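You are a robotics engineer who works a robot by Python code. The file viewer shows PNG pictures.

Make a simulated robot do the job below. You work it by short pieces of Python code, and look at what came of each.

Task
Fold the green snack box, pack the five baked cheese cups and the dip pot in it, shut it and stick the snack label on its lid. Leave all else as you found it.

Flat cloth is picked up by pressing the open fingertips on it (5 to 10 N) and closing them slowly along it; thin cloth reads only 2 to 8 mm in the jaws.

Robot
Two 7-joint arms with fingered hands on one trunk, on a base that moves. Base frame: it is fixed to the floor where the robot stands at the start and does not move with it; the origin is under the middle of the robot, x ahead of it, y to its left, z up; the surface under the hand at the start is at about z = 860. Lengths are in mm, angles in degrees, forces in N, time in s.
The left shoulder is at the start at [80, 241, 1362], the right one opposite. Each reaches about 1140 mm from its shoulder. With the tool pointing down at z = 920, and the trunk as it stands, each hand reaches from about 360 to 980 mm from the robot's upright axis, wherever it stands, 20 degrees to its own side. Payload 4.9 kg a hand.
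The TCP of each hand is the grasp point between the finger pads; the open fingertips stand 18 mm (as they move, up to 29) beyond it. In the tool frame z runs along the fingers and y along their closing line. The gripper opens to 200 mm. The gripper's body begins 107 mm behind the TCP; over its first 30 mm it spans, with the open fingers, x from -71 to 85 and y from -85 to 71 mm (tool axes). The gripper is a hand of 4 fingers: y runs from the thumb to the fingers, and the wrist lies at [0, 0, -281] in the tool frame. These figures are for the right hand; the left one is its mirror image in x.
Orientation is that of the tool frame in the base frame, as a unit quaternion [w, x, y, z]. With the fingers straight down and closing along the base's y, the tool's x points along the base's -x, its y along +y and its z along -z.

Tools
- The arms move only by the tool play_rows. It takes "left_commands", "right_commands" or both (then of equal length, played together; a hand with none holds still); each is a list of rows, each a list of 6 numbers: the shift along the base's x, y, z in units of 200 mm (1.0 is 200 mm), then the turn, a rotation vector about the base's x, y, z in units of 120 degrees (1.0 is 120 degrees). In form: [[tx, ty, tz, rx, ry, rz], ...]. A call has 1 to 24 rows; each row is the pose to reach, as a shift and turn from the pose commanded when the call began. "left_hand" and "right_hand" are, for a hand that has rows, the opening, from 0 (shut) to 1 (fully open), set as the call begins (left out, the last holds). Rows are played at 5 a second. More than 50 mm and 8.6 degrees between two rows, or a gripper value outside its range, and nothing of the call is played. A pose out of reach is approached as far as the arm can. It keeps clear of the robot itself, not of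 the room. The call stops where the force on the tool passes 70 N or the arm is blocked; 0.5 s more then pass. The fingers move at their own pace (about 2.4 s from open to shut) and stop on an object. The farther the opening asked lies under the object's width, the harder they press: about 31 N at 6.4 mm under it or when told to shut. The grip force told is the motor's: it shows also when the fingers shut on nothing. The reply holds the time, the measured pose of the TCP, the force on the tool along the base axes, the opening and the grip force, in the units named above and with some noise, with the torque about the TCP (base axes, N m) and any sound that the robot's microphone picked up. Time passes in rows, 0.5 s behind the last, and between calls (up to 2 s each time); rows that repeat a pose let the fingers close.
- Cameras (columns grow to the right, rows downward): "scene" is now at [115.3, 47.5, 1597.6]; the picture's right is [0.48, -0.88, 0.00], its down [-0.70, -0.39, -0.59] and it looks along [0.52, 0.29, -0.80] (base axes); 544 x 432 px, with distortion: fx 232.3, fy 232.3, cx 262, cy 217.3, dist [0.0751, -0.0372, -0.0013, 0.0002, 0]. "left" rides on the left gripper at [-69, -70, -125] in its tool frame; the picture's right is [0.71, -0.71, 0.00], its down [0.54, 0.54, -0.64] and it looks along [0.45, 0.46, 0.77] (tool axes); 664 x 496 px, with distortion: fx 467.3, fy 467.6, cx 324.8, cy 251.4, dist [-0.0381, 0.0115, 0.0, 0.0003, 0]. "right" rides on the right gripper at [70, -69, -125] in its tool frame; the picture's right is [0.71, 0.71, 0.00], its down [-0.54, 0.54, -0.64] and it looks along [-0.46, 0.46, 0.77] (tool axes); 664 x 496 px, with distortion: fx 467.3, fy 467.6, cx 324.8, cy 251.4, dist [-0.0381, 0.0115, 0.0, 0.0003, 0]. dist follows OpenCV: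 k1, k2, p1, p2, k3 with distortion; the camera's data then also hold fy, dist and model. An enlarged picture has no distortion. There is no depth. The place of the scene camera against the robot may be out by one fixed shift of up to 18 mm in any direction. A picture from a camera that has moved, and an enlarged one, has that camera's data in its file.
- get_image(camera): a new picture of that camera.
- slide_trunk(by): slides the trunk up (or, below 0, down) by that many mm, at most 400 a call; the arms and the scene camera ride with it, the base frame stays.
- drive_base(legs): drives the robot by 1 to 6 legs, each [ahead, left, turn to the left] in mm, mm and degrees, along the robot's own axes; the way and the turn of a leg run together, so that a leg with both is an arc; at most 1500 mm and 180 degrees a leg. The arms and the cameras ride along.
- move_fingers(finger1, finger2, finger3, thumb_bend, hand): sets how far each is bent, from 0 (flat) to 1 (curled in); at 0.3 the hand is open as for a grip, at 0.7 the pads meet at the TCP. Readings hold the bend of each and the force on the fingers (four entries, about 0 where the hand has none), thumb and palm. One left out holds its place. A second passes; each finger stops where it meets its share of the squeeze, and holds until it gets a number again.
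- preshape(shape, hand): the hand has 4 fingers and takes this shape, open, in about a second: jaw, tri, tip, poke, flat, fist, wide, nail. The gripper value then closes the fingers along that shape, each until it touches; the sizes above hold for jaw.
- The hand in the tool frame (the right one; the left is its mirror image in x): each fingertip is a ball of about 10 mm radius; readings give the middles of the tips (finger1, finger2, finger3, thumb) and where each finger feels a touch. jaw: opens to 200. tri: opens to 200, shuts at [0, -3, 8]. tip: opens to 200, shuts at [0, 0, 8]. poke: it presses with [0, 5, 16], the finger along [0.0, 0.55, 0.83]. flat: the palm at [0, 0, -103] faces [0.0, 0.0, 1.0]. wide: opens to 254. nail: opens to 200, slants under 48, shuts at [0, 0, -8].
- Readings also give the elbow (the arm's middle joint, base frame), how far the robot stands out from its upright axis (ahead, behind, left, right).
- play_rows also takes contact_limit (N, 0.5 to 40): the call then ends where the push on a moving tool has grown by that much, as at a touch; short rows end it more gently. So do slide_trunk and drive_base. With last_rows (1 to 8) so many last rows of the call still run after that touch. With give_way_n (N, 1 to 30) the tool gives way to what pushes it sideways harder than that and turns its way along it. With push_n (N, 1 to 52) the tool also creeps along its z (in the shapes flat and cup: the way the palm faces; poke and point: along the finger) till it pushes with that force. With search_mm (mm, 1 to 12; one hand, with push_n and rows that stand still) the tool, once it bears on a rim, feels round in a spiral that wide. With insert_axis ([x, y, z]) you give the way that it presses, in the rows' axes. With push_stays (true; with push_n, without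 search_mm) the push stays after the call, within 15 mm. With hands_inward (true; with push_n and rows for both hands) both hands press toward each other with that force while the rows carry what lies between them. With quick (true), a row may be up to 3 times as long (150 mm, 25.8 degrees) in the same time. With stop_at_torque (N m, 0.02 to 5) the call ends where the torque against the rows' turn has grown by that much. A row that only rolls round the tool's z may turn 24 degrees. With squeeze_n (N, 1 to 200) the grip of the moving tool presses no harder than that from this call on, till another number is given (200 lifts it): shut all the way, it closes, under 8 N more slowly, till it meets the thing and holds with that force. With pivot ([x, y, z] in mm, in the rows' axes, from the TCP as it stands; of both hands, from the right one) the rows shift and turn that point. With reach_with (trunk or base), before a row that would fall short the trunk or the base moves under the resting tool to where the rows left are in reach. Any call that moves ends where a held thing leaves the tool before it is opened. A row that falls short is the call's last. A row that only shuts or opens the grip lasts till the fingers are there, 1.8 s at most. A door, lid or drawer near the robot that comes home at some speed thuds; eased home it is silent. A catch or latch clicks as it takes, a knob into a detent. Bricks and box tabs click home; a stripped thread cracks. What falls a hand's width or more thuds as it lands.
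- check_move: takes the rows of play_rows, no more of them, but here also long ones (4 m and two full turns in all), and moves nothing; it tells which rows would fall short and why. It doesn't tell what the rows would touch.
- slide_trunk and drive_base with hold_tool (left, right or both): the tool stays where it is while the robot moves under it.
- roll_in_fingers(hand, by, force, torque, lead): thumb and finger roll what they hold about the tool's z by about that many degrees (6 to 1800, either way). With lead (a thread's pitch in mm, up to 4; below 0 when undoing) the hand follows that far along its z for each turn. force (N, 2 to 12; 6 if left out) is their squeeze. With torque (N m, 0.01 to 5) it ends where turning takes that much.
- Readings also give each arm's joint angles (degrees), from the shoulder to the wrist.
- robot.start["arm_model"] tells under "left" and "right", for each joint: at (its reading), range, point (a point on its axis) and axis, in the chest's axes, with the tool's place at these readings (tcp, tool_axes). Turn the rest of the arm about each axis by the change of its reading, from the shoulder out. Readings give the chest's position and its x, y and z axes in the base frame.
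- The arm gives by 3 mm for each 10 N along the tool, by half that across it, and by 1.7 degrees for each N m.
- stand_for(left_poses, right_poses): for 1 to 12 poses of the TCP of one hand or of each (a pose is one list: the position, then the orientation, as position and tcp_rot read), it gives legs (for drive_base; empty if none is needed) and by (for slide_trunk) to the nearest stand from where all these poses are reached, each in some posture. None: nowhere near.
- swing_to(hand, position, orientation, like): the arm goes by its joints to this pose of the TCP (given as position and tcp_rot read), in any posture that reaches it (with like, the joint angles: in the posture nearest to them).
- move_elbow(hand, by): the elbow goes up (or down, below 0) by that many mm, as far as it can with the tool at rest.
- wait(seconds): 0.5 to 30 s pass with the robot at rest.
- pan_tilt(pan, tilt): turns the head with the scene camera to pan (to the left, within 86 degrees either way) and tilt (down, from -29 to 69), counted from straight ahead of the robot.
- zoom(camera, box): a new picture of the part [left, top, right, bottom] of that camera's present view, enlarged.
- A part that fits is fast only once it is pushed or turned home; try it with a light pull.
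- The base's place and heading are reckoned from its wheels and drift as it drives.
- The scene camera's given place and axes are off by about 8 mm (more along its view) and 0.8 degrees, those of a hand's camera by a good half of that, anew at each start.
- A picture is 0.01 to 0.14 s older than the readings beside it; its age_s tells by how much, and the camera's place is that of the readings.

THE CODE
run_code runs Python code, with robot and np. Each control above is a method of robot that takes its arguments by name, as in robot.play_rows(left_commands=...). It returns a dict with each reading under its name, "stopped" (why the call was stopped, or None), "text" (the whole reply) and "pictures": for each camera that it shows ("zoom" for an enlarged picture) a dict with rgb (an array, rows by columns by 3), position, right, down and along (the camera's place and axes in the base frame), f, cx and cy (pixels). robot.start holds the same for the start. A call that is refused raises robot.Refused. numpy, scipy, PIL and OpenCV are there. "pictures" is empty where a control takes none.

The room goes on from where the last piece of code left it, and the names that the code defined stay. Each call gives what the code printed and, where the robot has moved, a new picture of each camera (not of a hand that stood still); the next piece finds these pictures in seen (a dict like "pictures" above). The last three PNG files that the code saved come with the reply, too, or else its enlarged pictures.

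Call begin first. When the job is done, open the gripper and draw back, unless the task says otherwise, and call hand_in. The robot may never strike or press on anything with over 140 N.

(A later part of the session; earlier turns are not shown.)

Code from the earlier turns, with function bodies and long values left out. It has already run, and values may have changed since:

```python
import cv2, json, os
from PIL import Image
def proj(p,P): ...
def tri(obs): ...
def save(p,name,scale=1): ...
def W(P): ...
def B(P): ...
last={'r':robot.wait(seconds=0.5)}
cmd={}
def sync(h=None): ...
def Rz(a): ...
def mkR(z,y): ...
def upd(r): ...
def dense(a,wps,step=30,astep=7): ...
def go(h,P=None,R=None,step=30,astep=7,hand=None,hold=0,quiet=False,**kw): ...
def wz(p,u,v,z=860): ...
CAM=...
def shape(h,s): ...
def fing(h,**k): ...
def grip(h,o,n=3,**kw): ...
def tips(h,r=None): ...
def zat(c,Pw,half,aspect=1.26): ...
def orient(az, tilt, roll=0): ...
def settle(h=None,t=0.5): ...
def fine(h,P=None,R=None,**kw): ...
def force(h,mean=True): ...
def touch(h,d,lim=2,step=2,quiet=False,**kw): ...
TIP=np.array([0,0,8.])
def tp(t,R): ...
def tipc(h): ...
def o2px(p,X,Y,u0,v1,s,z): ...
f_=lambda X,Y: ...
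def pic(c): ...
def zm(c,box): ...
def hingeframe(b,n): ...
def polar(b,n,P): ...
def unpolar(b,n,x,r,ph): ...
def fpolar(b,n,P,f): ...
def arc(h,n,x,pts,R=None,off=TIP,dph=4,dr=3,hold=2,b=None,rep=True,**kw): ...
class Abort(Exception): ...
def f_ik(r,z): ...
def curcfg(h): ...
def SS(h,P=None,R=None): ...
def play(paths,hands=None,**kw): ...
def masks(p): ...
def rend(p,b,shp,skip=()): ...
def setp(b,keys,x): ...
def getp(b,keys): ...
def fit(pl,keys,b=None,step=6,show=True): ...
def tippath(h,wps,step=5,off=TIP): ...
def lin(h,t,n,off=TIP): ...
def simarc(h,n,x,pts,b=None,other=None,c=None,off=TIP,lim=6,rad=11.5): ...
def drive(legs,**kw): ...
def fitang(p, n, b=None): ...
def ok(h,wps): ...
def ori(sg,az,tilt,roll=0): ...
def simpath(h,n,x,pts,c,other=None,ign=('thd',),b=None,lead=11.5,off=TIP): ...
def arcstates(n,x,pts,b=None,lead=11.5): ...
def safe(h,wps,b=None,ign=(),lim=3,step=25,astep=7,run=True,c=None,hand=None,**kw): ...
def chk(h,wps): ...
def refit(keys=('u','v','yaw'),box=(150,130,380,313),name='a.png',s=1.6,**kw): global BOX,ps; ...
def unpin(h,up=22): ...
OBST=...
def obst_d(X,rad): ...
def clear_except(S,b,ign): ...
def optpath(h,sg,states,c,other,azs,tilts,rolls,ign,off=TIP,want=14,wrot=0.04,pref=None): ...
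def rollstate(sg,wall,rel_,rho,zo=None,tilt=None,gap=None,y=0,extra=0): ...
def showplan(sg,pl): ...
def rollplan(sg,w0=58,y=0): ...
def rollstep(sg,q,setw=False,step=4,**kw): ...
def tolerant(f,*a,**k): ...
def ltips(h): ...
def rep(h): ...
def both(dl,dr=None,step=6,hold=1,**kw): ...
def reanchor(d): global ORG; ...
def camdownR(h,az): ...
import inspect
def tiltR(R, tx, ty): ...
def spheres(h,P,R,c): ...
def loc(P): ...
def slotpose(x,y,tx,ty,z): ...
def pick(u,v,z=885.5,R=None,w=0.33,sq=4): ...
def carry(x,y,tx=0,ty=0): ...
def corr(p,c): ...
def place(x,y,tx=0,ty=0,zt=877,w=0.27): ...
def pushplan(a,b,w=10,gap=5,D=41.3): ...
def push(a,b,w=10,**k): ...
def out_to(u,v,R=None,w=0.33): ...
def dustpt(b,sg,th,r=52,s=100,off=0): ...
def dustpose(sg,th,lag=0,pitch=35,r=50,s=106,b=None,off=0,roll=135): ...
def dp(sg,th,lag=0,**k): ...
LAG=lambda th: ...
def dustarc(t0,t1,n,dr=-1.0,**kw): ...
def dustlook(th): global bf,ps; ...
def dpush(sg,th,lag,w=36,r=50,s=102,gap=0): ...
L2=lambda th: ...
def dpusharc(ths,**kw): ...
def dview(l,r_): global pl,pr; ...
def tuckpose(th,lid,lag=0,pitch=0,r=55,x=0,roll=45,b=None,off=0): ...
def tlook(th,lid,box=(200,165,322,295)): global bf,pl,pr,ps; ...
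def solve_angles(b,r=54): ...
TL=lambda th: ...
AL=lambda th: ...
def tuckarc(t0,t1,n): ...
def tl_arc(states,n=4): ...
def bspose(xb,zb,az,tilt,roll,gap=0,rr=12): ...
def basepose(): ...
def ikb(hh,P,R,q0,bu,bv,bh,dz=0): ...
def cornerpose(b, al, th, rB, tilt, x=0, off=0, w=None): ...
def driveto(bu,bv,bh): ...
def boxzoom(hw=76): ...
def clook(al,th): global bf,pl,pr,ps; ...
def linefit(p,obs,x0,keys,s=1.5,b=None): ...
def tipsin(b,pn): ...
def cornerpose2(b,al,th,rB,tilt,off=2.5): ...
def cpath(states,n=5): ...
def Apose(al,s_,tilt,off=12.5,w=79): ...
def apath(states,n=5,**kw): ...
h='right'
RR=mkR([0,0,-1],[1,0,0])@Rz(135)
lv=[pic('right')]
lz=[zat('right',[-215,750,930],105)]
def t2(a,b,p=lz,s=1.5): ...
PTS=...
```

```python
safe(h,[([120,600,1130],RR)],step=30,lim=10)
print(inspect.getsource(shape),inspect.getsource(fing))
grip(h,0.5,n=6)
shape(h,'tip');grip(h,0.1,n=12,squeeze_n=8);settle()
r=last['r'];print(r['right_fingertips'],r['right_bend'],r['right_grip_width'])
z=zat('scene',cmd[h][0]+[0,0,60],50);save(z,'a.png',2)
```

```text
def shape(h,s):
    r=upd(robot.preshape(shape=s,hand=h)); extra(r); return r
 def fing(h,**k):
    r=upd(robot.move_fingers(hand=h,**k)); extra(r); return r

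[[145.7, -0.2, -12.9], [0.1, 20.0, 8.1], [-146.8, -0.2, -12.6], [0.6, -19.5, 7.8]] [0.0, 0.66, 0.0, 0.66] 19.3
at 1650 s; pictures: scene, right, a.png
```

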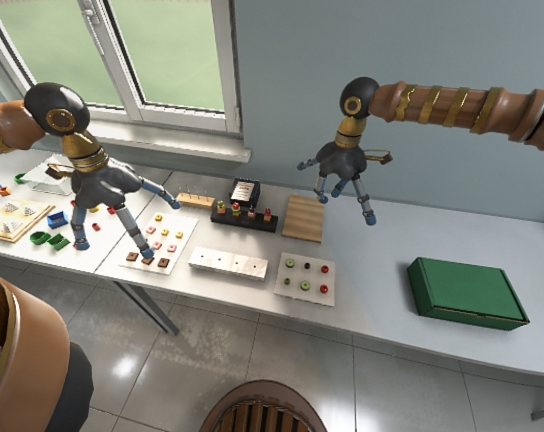

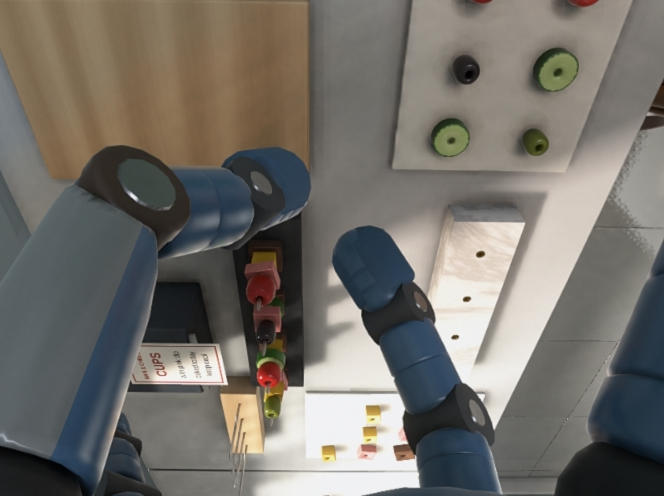

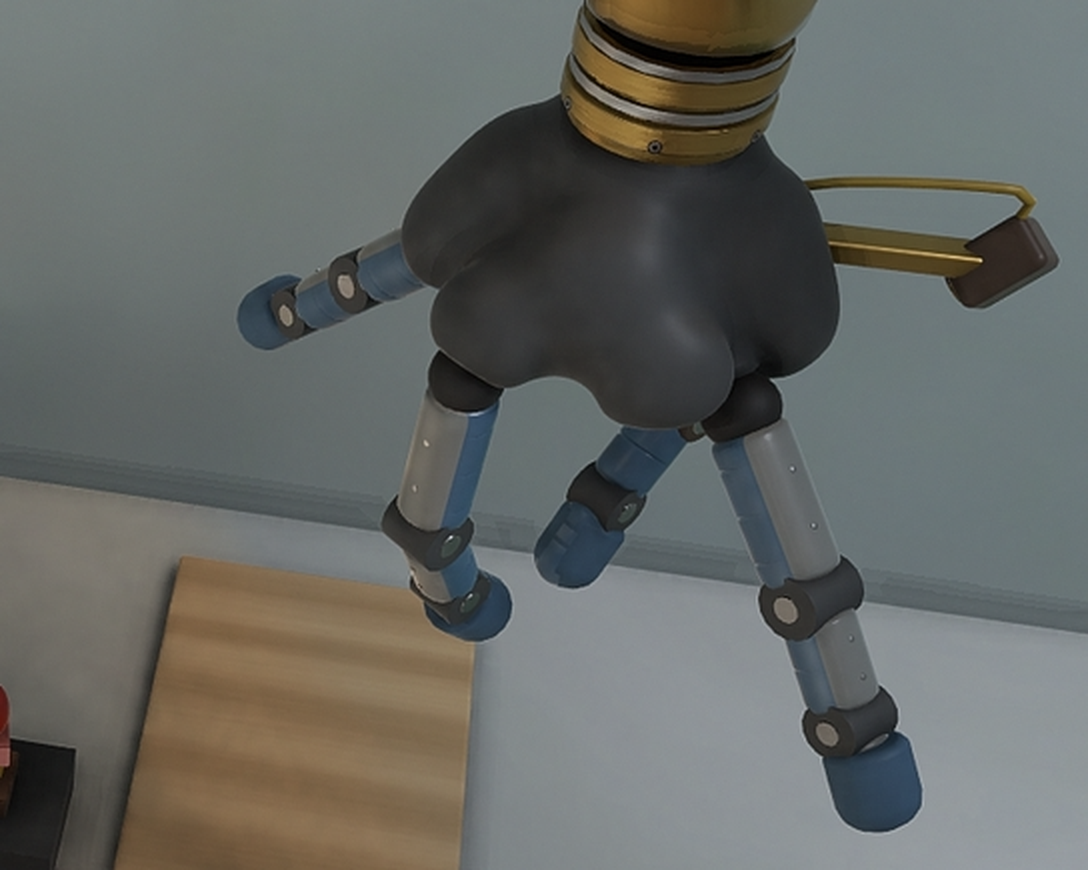

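```python
LOB={'disp':([-276,747,860],[-157,857,932]),'bar':([-268,738.6,926],[-167,747,931.5]),'stand':([-322,620,860],[-49,703,889]),'board':([-15,613,860],[141,864,874]),
'skew':([-490,700,860],[-345,750,1005]),'table':([-900,313,800],[900,930,860]),'wall':([-900,930,0],[900,999,2000]),'sill':([-1500,850,1000],[-270,930,1120]),'white':([-335,400,860],[-45,490,900]),'fruit':([-5,366,860],[197,540,897])}
CAN=[(-86.9,660.5),(-152.4,661.3),(-218.6,662.4),(-284.6,663.6)]
def lclear(S,lim=12):
    X,rad,N=S;out={}
    for k,(lo,hi) in LOB.items():
        d=np.linalg.norm(np.maximum(0,np.maximum(np.array(lo)-X,X-np.array(hi))),axis=1)-rad;i=d.argmin()
        if d[i]<lim: out[k]=(round(float(d[i]),1),N[i])
    for j,c in enumerate(CAN):
        rr=np.hypot(X[:,0]-c[0],X[:,1]-c[1])
        d=np.min([np.hypot(np.maximum(0,rr-a),np.maximum(0,X[:,2]-zt)) for a,zt in ((20,935),(14,958),(2.5,971))],0)-rad;i=d.argmin()
        if d[i]<lim: out['can%d'%j]=(round(float(d[i]),1),N[i])
    return out
FO=[(103,-66),(132,-36),(146.5,-13)]
def tipcfg(w): return [FO,f_ik(10+w/2,8),FO,f_ik(10+w/2,8)]
res=[]
for az in (170,175,180,185,190,195,200):
  for ph in (10,15,20,25,30,35,40):
    for roll in (-20,-10,0,10,20,160,170,180,190,200):
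        R=orient(az,90-ph,roll);t=np.array([-190,723,932.5])
        cs=[lclear(spheres(h,t-R@TIP,R,tipcfg(w)),30) for w in (0,18)]
        m=min([(v[0],k,v[1]) for c in cs for k,v in c.items() if not(k=='bar' and v[1] in('f2d','thd'))]+[(30,'','')])
        res.append((ph,m,az,roll,min(c.get('bar',(30,))[0] for c in cs)))
for ph in (10,15,20,25,30,35,40):
    for x in sorted([r for r in res if r[0]==ph],key=lambda r:-r[1][0])[:4]: print(x)
```

```text
(10, (-13.2, 'stand', 'f2p'), 175, 190, 6.4)
(10, (-13.5, 'disp', 'f3d'), 185, 20, 5.0)
(10, (-13.5, 'disp', 'f1d'), 185, 200, 5.0)
(10, (-14.0, 'can0', 'f1p'), 175, -10, 0.6)
(15, (-8.7, 'stand', 'thp'), 180, 20, 4.8)
(15, (-8.7, 'stand', 'f2p'), 180, 200, 4.8)
(15, (-9.7, 'can0', 'palm'), 175, 10, 6.1)
(15, (-9.7, 'can0', 'palm'), 175, 190, 6.1)
(20, (-5.7, 'disp', 'f3d'), 180, 20, 4.7)
(20, (-5.7, 'disp', 'f1d'), 180, 200, 4.7)
(20, (-6.5, 'disp', 'f3d'), 180, 10, 3.5)
(20, (-6.5, 'disp', 'f1d'), 180, 190, 3.5)
(25, (-2.9, 'disp', 'f3d'), 180, 20, 4.5)
(25, (-2.9, 'disp', 'f1d'), 180, 200, 4.5)
(25, (-4.3, 'can0', 'palm'), 175, 10, 5.6)
(25, (-4.3, 'can0', 'palm'), 175, 190, 5.6)
(30, (0.2, 'bar', 'thm'), 180, 0, 0.2)
(30, (0.2, 'bar', 'f2m'), 180, 180, 0.2)
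(30, (-0.1, 'can0', 'palm'), 175, 0, 2.5)
(30, (-0.1, 'can0', 'palm'), 175, 180, 2.5)
(35, (2.7, 'bar', 'thm'), 175, 0, 2.7)
(35, (2.7, 'bar', 'f2m'), 175, 180, 2.7)
(35, (2.5, 'disp', 'f3d'), 180, 20, 4.0)
(35, (2.5, 'disp', 'f1d'), 180, 200, 4.0)
(40, (6.0, 'can0', 'thp'), 175, 20, 3.3)
(40, (6.0, 'can0', 'f2p'), 175, 200, 3.3)
(40, (5.1, 'bar', 'thm'), 170, 0, 5.1)
(40, (5.1, 'bar', 'f2m'), 170, 180, 5.1)
at 1650 s; pictures: none, as the robot has not moved
```

```python
go(h,[130,560,1130],quiet=True)
driveto(-150,-75,0)
r=upd(robot.pan_tilt(pan=3,tilt=45))
OBST.pop('skewers');OBST.pop('fruit');OBST.pop('fruitboard')
def lsafe(wps,lim=5,step=20,c=None,hand=None,ign=(),**kw):
    c=c or curcfg(h);d=dense(cmd[h],wps,min(step,8),4);worst=(99,)
    for P,R in d:
        cl=lclear(spheres(h,P,R,c),30)
        for k,v in cl.items():
            if (k,v[1]) not in ign and v[0]<worst[0]: worst=(v[0],k,v[1],P.round())
    print('min clearance',worst)
    if worst[0]<lim: raise Abort('clearance')
    return safe(h,wps,step=step,hand=hand,**kw)
RF=orient(90,0,0);print(RF@CAM[h][0])
lsafe([([-100,640,1100],RF),([-195,705,1050],RF)],hand=0.3);fine(h)
lz2=[zat('right',[-215,750,930],120)];save(lz2[0],'a.png',1.5)
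z=zat('scene',[-215,740,930],22);save(z,'b.png',2)
```

```text
base [-149.6  -76.1    0. ] 44.5
(array([-149.5,  -76. ,    0. ]), 0.6000000000000014)
[-70. -69. 125.]
min clearance (99,)
right P [-194.2  704.1 1049.9] z [-0.0, 0.0, -1.0] y [-0.0, 1.0, 0.0] F [-0.7  0.3  0.3] w 58.6 g 0.0 J [9.4, 99.1, -110.2, 70.5, 105.7, -74.0, 57.5] elb [ 125.2  449.3 1434.3]
at 1663 s; pictures: scene, right, left, a.png, b.png
```

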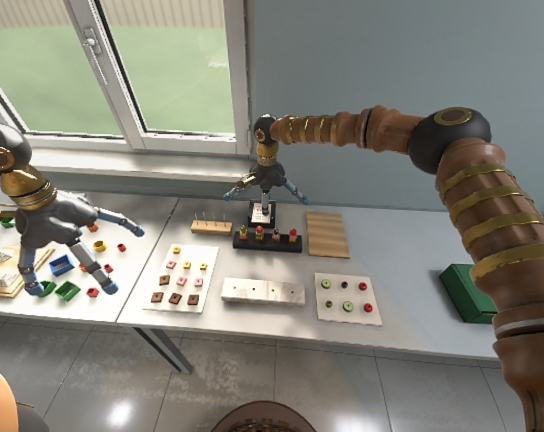

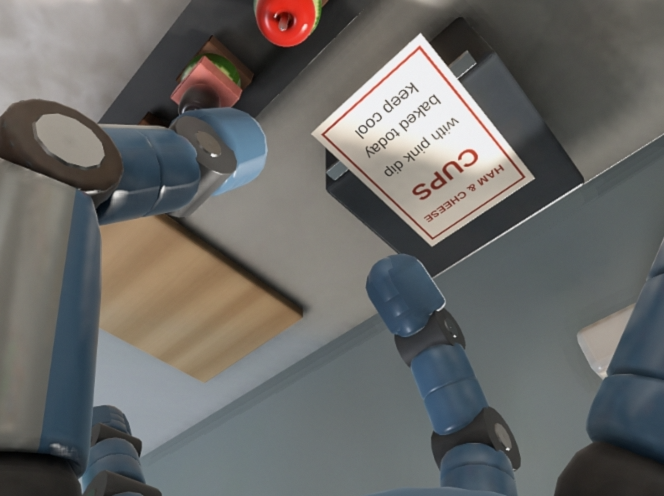

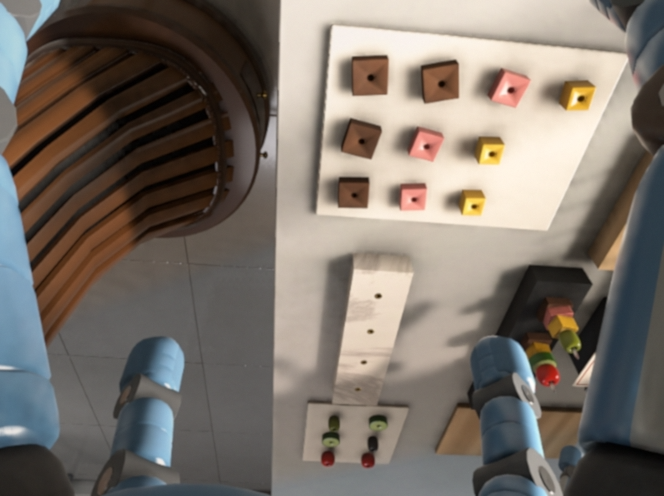

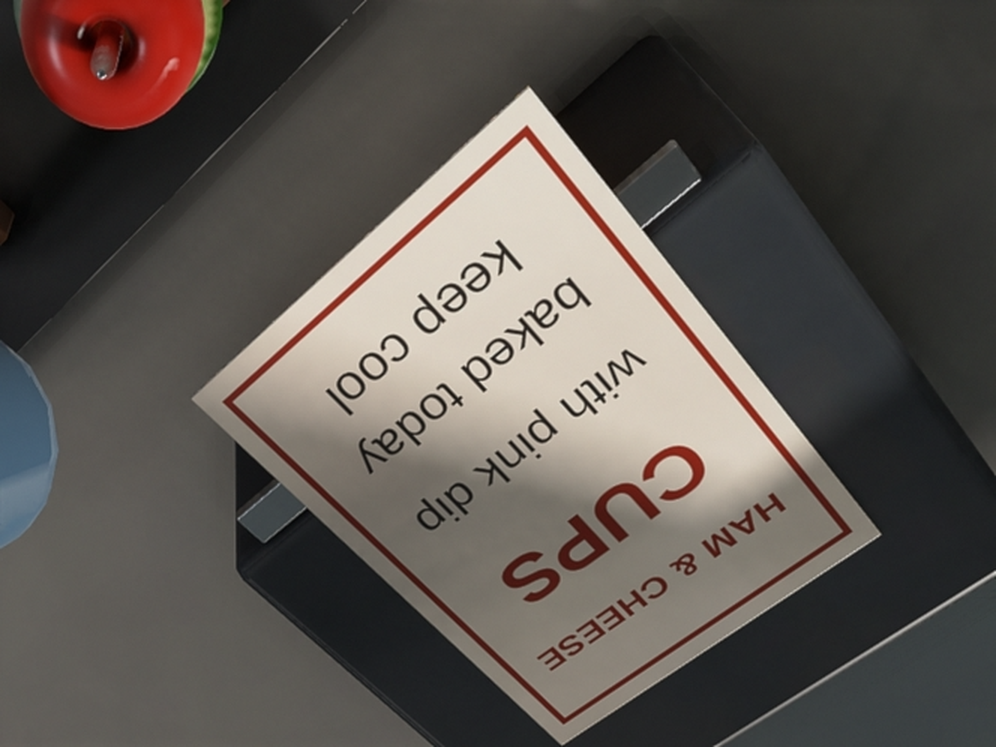

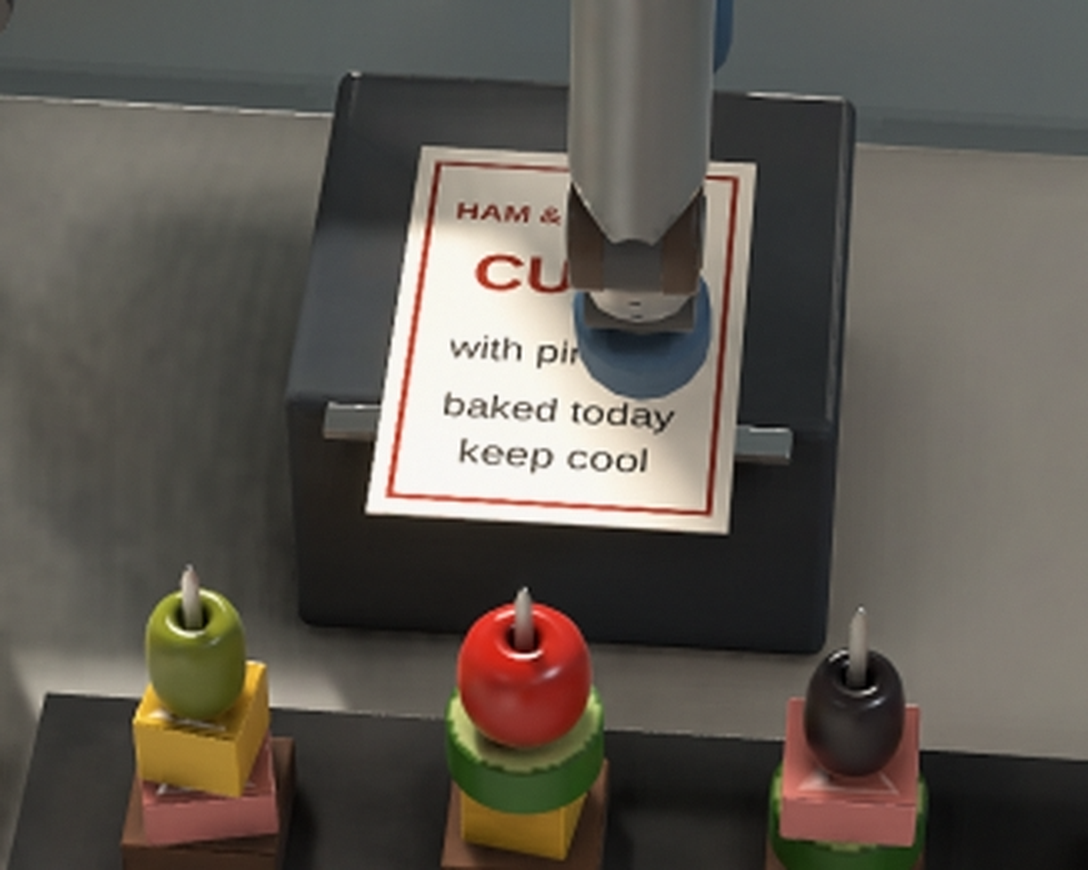

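```python
def wzs(p,px,z,s=1.5): return wz(p,(px[0]+.5)/s-.5,(px[1]+.5)/s-.5,z)
ref=np.array([[-179.5,714.9],[-256,715.8],[-178,828.5],[-254.2,829.8]])
for z in (931,932.8):
    got=np.array([wzs(lz2[0],px,z)[:2] for px in [(192,398),(529,87),(561,744),(881,535)]]);print(z,got-ref)
print(wzs(lz2[0],(103,72),970))
```

```text
931 [[ 6.  -2.2]
 [ 5.8 -2.1]
 [ 6.2 -1. ]
 [ 5.7 -0.8]]
932.8 [[ 5.3 -2.8]
 [ 5.7 -2.7]
 [ 5.5 -2.4]
 [ 5.6 -2.3]]
[-213.1  659.3  970. ]
at 1663 s; pictures: none, as the robot has not moved
```

```python
print('skewer base',*t2((333,357),(436,302),lv,1))
reanchor([5.5,-2.6])
grip(h,0.01,n=8,squeeze_n=4);settle()
for yaw in (-25,-15,0,15,25):
    R=Rz(yaw)@RF;t=np.array([-200,721,938.]);P=t-R@np.array([0,11,8]);print(yaw,lclear(spheres(h,P,R,curcfg(h)),25))
print(last['r']['right_fingertips'])
```

```text
skewer base [-374.5  722.2  884.6] [0. 0.]
-25 {'disp': (15.4, 'f2d'), 'bar': (8.8, 'f2d'), 'skew': (15.5, 'f1d'), 'can0': (-12.5, 'f3d'), 'can2': (4.4, 'thm')}
-15 {'disp': (15.3, 'f2d'), 'bar': (8.7, 'f2d'), 'skew': (3.2, 'f1d'), 'can0': (-8.3, 'f3d'), 'can2': (4.1, 'thm')}
0 {'disp': (15.2, 'f2d'), 'bar': (8.7, 'f2d'), 'skew': (1.5, 'f1d'), 'can0': (21.2, 'f3m'), 'can2': (6.2, 'thm')}
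15 {'disp': (15.3, 'f2d'), 'bar': (8.7, 'f2d'), 'skew': (20.1, 'f1d'), 'can1': (22.0, 'thm'), 'can2': (10.9, 'thm'), 'can3': (4.5, 'f1m')}
25 {'disp': (15.4, 'f2d'), 'bar': (8.8, 'f2d'), 'can1': (19.2, 'thp'), 'can2': (15.0, 'thm'), 'can3': (-4.7, 'f1m')}
[[132.5, 0.0, -2.5], [0.1, 9.5, 7.7], [-126.6, -0.7, 0.5], [0.3, -6.1, 8.3]]
at 1667 s; pictures: scene, right
```

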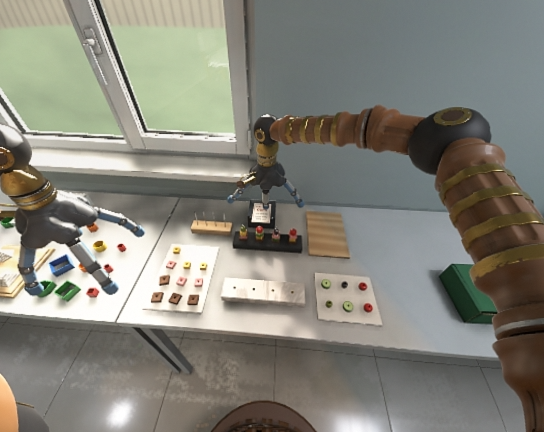

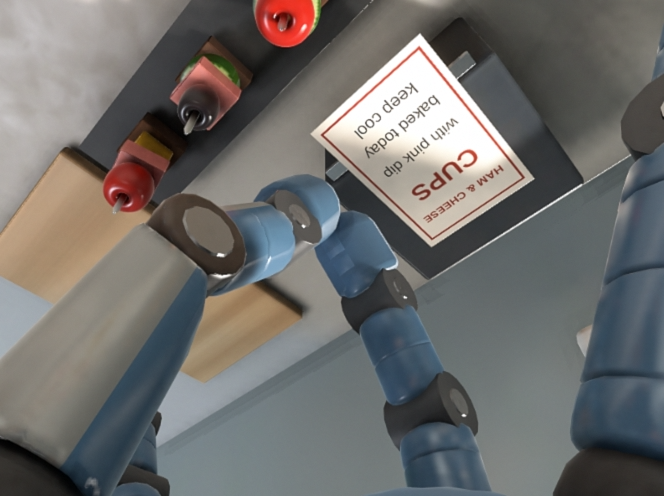

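```python
LOB['skew']=([-490,712,860],[-371,732,1005]);LOB['skewblock']=([-500,695,860],[-348,750,886])
settle(t=1.5);print(last['r']['right_fingertips'],last['r']['right_bend'])
R=RF;ft=np.array(last['r']['right_fingertips'])[1]
def f2pose(t,R): return np.array(t,float)-R@np.array(last['r']['right_fingertips'])[1]
lsafe([(f2pose([-192,722,990],R),R),(f2pose([-192,722,950],R),R)],step=10);fine(h);print(tips(h))
z0=zat('scene',[-215,760,930],18);r0_=zat('right',[-215,765,932],150)
lsafe([(f2pose([-192,722,938.5],R),R)],step=1.5,run=False)
s=touch(h,[0,0,-11.5],lim=1.5,step=1.5)
z1=zat('scene',[-215,760,930],18);r1_=zat('right',[-215,765,932],150)
Image.fromarray(np.hstack([z0['rgb'],z1['rgb']])).save('a.png');Image.fromarray(np.hstack([r0_['rgb'],r1_['rgb']])).save('b.png')
```

```text
[[132.5, 0.0, -2.5], [0.1, 9.5, 7.7], [-126.6, -0.7, 0.5], [0.3, -6.1, 8.3]] [0.13, 0.7, 0.19, 0.7]
min clearance (13.9, 'bar', 'f2d', array([-192.,  712.,  958.]))
right P [-191.5  713.1  957.2] z [-0.0, 0.0, -1.0] y [-0.0, 1.0, 0.0] F [-0.6  0.1  0.7] w 0.1 g 3.5 J [8.1, 93.6, -114.4, 67.2, 103.3, -68.7, 56.0] elb [ 110.8  459.3 1379.6]
[[-324.5  712.4  959.3]
 [-191.6  722.6  949.5]
 [ -64.9  712.5  956.4]
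 [-191.8  707.   948.9]]
min clearance (7.0, 'bar', 'f2d', array([-192.,  712.,  946.]))
  >> stopped in row 4 (right hand): the force on the tool changed by as much as was asked; the commanded pose now lies on the row's line, as far along as the tool got
right stop True P [-191.5  713.4  956. ] F [-0.1  0.  -0. ] 
 tips [[-324.5, 712.6, 958.1], [-191.6, 722.9, 948.3], [-64.9, 712.8, 955.2], [-191.8, 707.3, 947.7]] [0.0, 0.0, 0.0, 0.0, 0.0, 0.0]
at 1673 s; pictures: scene, right, a.png, b.png
```

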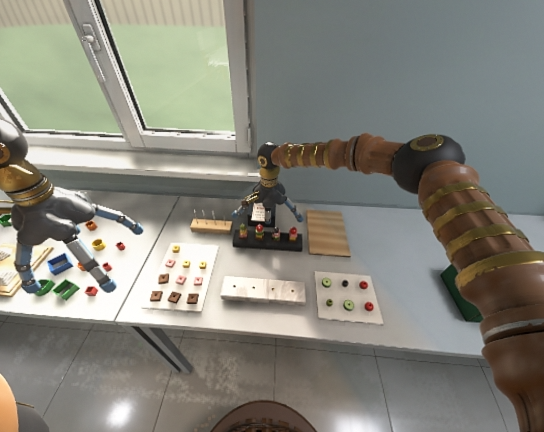

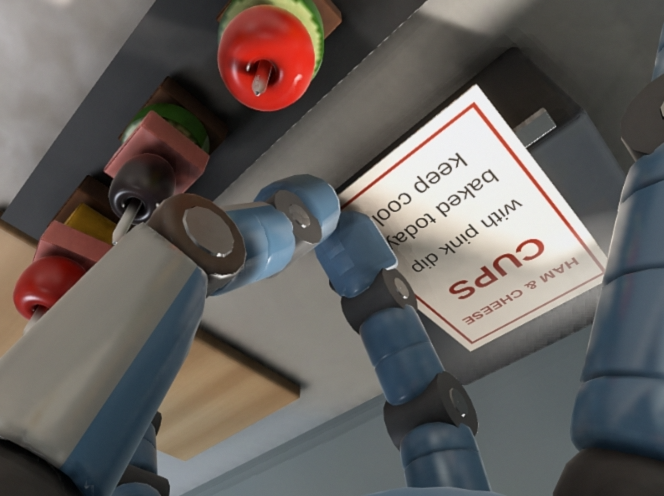

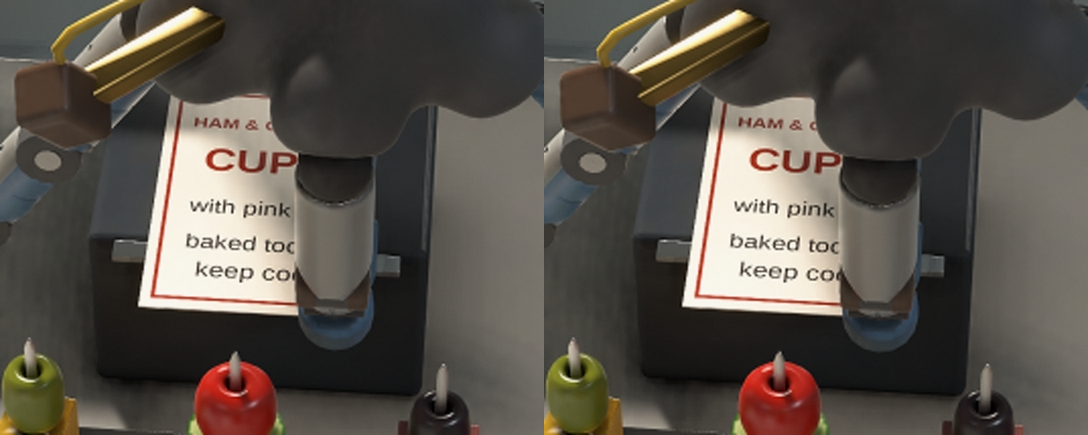

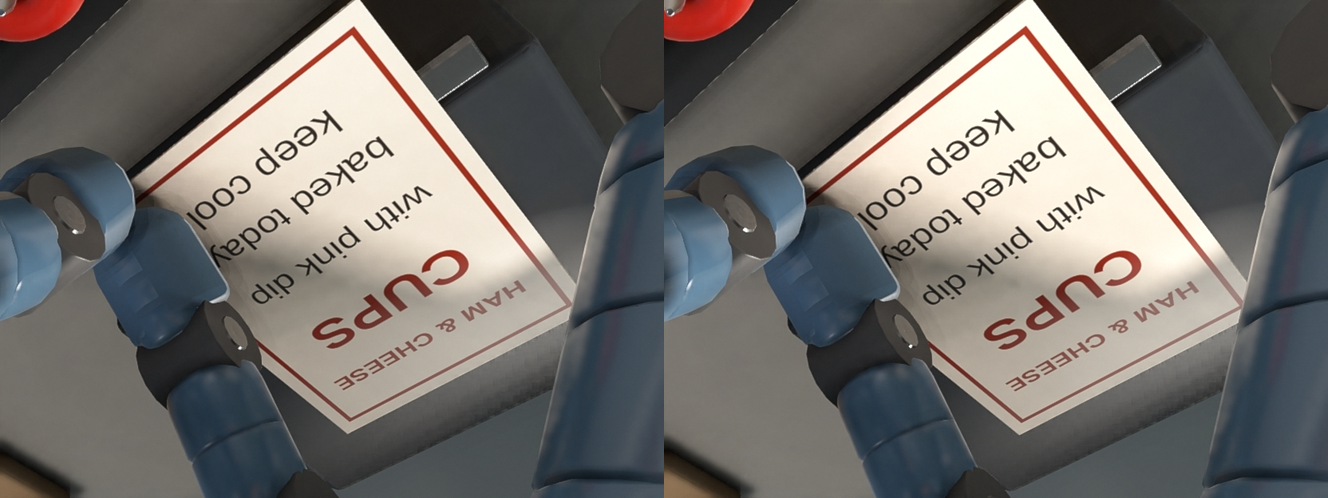

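```python
for zt in (946,944.5,943,941.5,940):
    go(h,f2pose([-192,722,zt],RF),RF,hold=1,quiet=True);settle(t=1)
    F=force(h);print(zt,tips(h)[1].round(1),F,last['r']['right_finger forces'])
    if F[2]>2.5: break
z1=zat('scene',[-215,760,930],18);r1_=zat('right',[-215,765,932],150)
Image.fromarray(np.hstack([z0['rgb'],z1['rgb']])).save('a.png');Image.fromarray(np.hstack([r0_['rgb'],r1_['rgb']])).save('b.png')
LC=np.array([[-179.5,714.9,932.8],[-256,715.8,932.8],[-254.2,829.8,932.8],[-178,828.5,932.8]])
def lover(p,Q,name,s=1.5):
    im=cv2.resize(np.ascontiguousarray(p['rgb']),None,fx=s,fy=s,interpolation=cv2.INTER_CUBIC)
    Q=np.vstack([Q[i]+(Q[(i+1)%len(Q)]-Q[i])*t for i in range(len(Q)) for t in (0,.25,.5,.75)])
    uv=(proj(p,B(Q))+.5)*s-.5;cv2.polylines(im,[np.round(uv*16).astype(np.int32)],True,(0,200,255),1,cv2.LINE_AA,4);Image.fromarray(im).save(name)
lover(r1_,LC,'c.png')
```

```text
946 [-191.6  722.8  948.1] [0.2 0.8 3.6] [0.1, 0.0, 0.0, 0.0, 0.1, 0.0]
at 1675 s; pictures: scene, a.png, b.png, c.png
```

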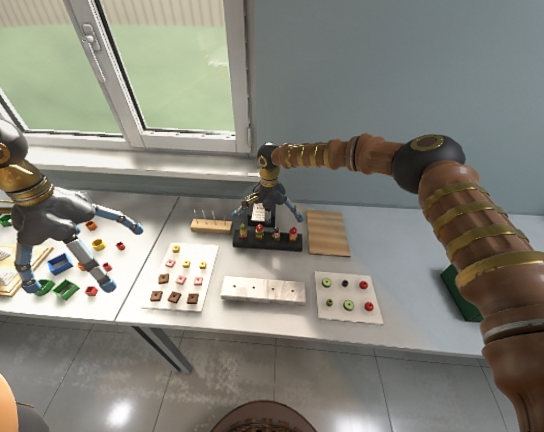

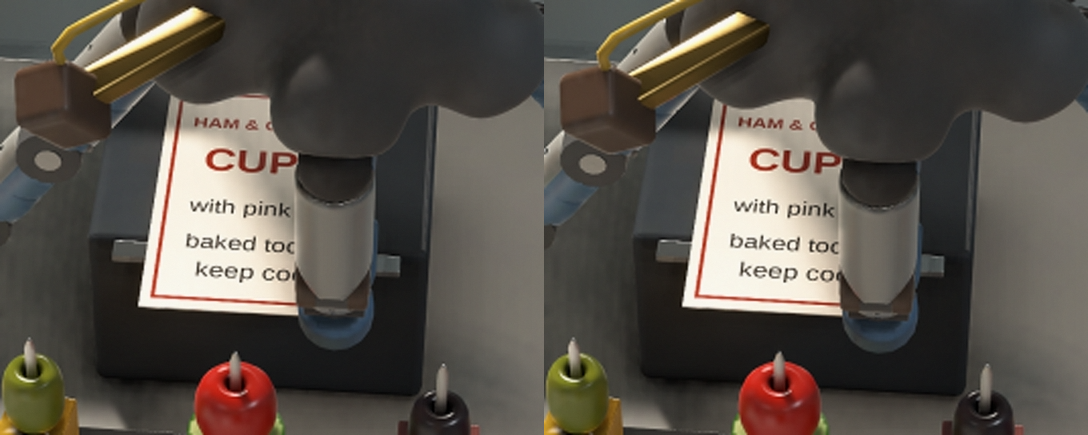

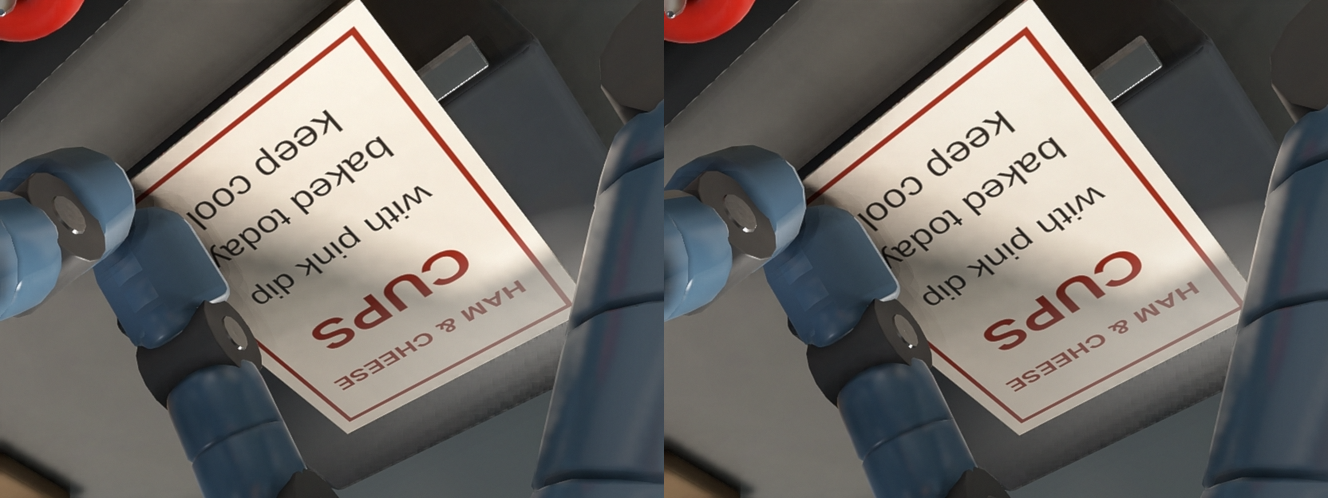

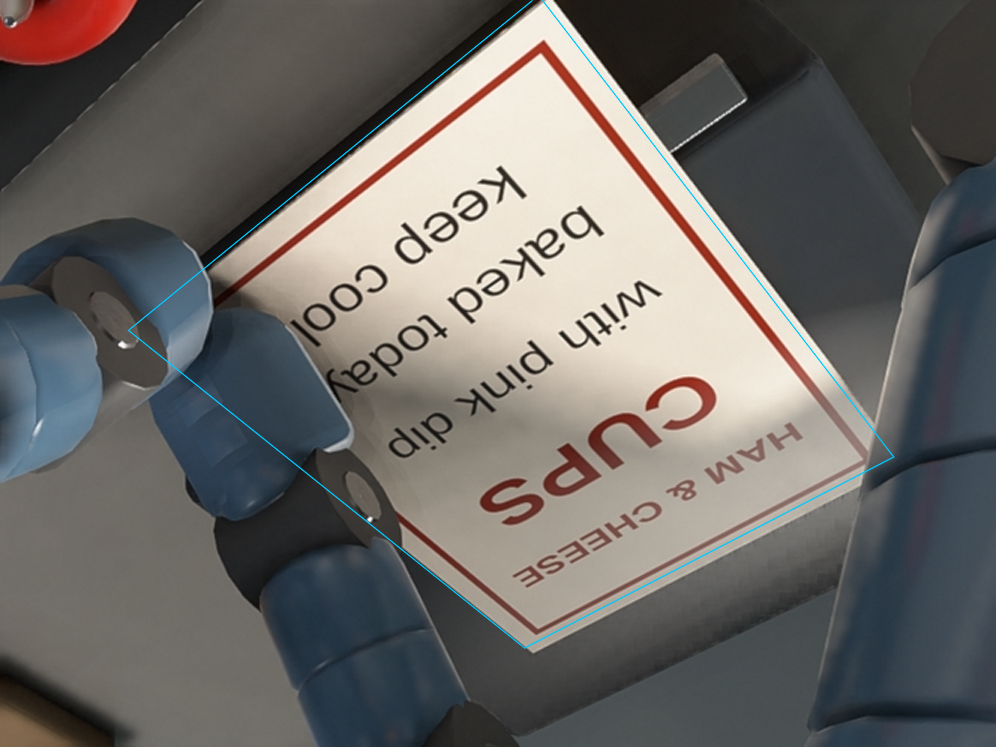

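```python
r=robot.wait(seconds=1.0);print('\n'.join(l for l in r['text'].split('\n') if not l.startswith('left')))
z=zat('scene',[-200,712,960],45);save(z,'a.png',2)
```

```text
time: 1675.9
right_position: [391.1, 621.3, 955.7]
right_tcp_rot: [0.0, 0.392, 0.92, 0.003]
right_wrist_force: [0.2, 0.9, 2.8]
right_mean force: [0.76, 0.64, 3.65]
right_moment: [0.02, -0.06, 0.03]
right_grip_width: 0.1
right_gripper_force: 3.8
right_shape: tip
right_bend: [0.13, 0.7, 0.19, 0.7]
right_finger forces: [0.1, 0.0, 0.1, 0.0, 0.0, 0.0]
right_fingertips: [[133.0, -0.6, -1.8], [0.1, 9.5, 7.7], [-126.6, -0.7, 0.5], [0.3, -6.1, 8.3]]
right_joint angles: [8.2, 93.4, -114.3, 67.2, 102.9, -68.6, 56.1]
right_elbow: [418.5, 226.0, 1376.9]
trunk travel left (down, up): [-386.0, 454.0]
robot x, y, heading: [-150.4, 49.6, 44.5]
stands out: [856.0, 300.0, 773.0, 355.0]
chest position: [-148.4, 55.6, 1367.8]
chest axes: [[0.7193, 0.6947, -0.004], [-0.6947, 0.7193, -0.0022], [0.0013, 0.0044, 1.0]]
head pan, tilt: [3.1, 45.1]
at 1676 s; pictures: scene, a.png
```

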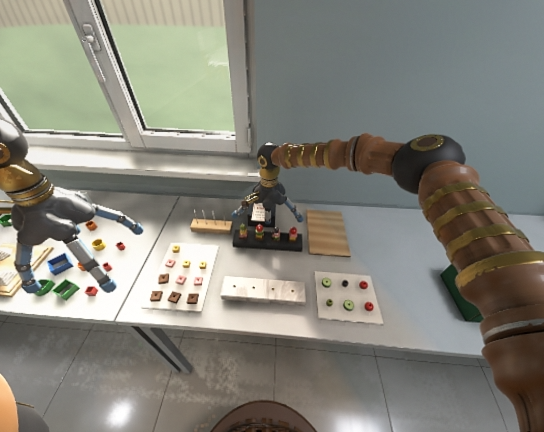

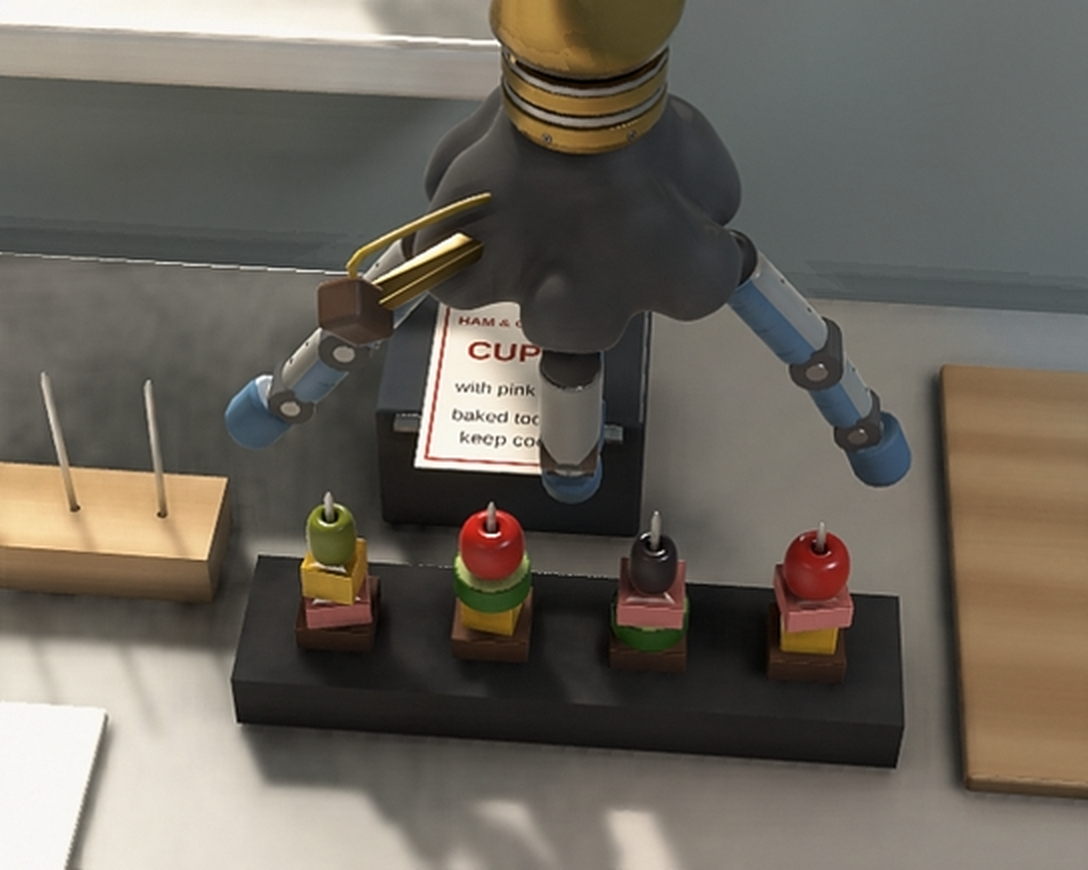

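```python
go(h,cmd[h][0]+[0,0,12],step=4,hold=1,quiet=True);settle();print('free',force(h),tips(h)[1])
def probe(u,v,z0=956,z1=934,R=None):
    R=RF if R is None else R
    go(h,f2pose([u,v,z0],R),R,step=10,hold=1,quiet=True);fine(h,quiet=True)
    s=touch(h,[0,0,z1-z0],lim=2,step=1.5,quiet=True);a=tips(h).round(1)
    go(h,cmd[h][0]+[0,0,-1.5],hold=1,quiet=True);settle(t=1)
    print((u,v),bool(s),a[[1,3]].tolist(),'then',tips(h)[1].round(1),force(h),last['r']['right_finger forces'],[l for l in last['r']['text'].split('\n') if 'touch' in l])
    go(h,f2pose([u,v,z0+3],R),R,step=5,quiet=True)
probe(-215,790)
probe(-215,848)
```

```text
free [0.1 0.  0.2] [-190.8  722.1  957.9]
  >> stopped in row 8 (right hand): the force on the tool changed by as much as was asked; the commanded pose now lies on the row's line, as far along as the tool got
(-215, 790) True [[-214.5, 790.7, 947.9], [-214.7, 775.1, 947.3]] then [-215.1  790.8  947.7] [0.7 0.1 3. ] [0.0, 0.1, 0.0, 0.1, 0.0, 0.0] []
  >> right hand out of reach, approached as far as the arm can: row 4 (row 4: the arm is stretched; short by 10.0 mm and 0.0 degrees)
  !! off right 24.3 0.2
left P [-594.7  358.2 1169.5] z [0.0, 0.0, -1.0] y [0.76, -0.65, 0.0] F [-0.9  0.1  0. ] w 199.4 g 0.1 J [92.7, 93.5, -79.1, 135.3, 99.9, -95.0, -87.6] elb [-842.3   28.  1406.5]
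right P [-215.4  814.2  964.3] z [0.0, -0.0, -1.0] y [0.0, 1.0, -0.0] F [ 0.4 -0.1 -0.1] w 0.1 g 3.7 J [-13.5, 83.8, -107.2, 15.1, 105.0, -79.3, 28.5] elb [ -55.9  427.3 1312.2]
Traceback (most recent call last):
  File "code186", line 4, in probe
    go(h,f2pose([u,v,z0],R),R,step=10,hold=1,quiet=True);fine(h,quiet=True)
    ~~^^^^^^^^^^^^^^^^^^^^^^^^^^^^^^^^^^^^^^^^^^^^^^^^^^
  File "code6", line 65, in go
    r=play({h:d},{h:hand} if hand is not None else None,**kw)
  File "code44", line 23, in play
    return _play2(paths,hands,**kw)
  File "code43", line 7, in play
    st(); raise Abort(str(r['stopped']))
          ^^^^^^^^^^^^^^^^^^^^^^^^^^^^^^
Abort: off
at 1688 s; pictures: scene, right
```

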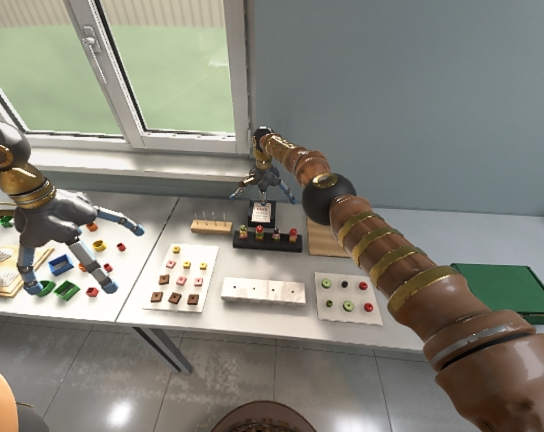

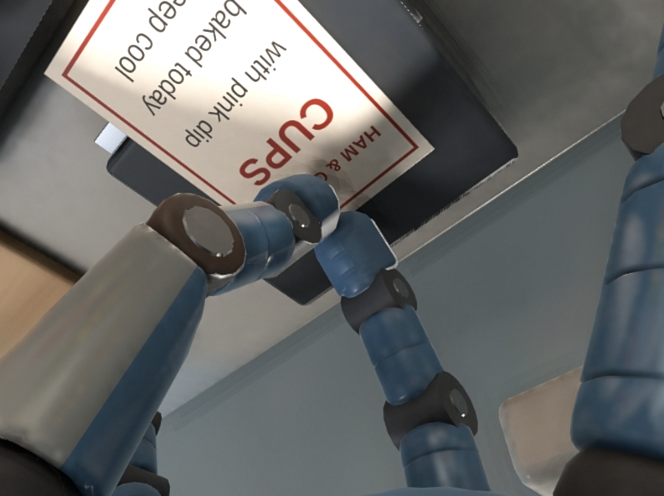

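```python
sync(h)
probe(-161,778)
```

```text
>> stopped in row 9 (right hand): the force on the tool changed by as much as was asked; the commanded pose now lies on the row's line, as far along as the tool got
(-161, 778) True [[-163.1, 776.7, 946.9], [-163.4, 761.1, 946.3]] then [-162.7  776.   946.4] [ 0.4 -0.7  2.4] [0.0, 0.0, 0.0, 0.0, 0.0, 0.0] []
at 1696 s; pictures: scene, right
```

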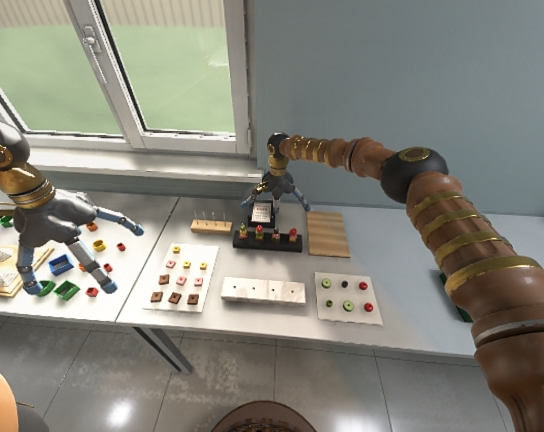

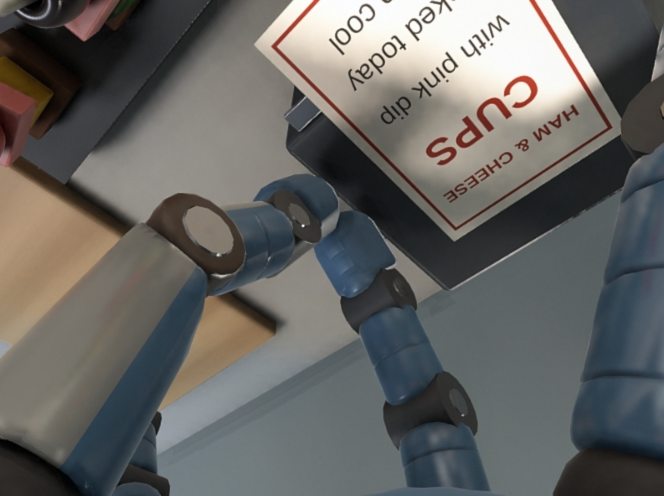

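```python
RE=orient(90,10,-90)
print(RE.round(2),RE@CAM[h][0])
if RE[0,1]>0: RE=orient(90,10,90)
RE=Rz(-0.7)@RE;print(RE.round(2),RE@CAM[h][0])
go(h,cmd[h][0]+[0,-20,70],step=20,quiet=True)
grip(h,0.5,n=8,squeeze_n=12)
tg=np.array([-217.7,721.3,929.5])
lsafe([(tg+[0,-10,100]-RE@TIP,RE),(tg+[0,0,32]-RE@TIP,RE)],step=15);fine(h)
print(tips(h),lclear(spheres(h,tg-RE@TIP,RE,curcfg(h)),20))
q=pic('right');lover(q,LC,'a.png')
z=zat('scene',[-217,730,945],30);lover(z,LC,'b.png',2)
```

```text
[[-0.  -1.   0. ]
 [-1.   0.   0.2]
 [-0.2  0.  -1. ]] [ 69.  -90.6 110.9]
[[-0.  -1.   0. ]
 [-1.   0.   0.2]
 [-0.2  0.  -1. ]] [ 67.9 -91.5 110.9]
min clearance (24.7, 'bar', 'f2d', array([-218.,  720.,  969.]))
right P [-217.7  719.4  969.7] z [-0.0, 0.17, -0.99] y [-1.0, 0.01, 0.0] F [-0.6 -0.3  0.2] w 100.2 g 0.1 J [9.5, 92.9, -110.0, 75.1, 88.7, -67.2, -22.2] elb [ 120.1  454.2 1376. ]
[[-219.4  573.4  958.2]
 [-277.5  721.8  962.1]
 [-215.8  859.6 1004.7]
 [-158.2  720.7  962.2]] {'disp': (14.0, 'f2d'), 'bar': (8.1, 'f2d')}
at 1705 s; pictures: scene, right, a.png, b.png
```

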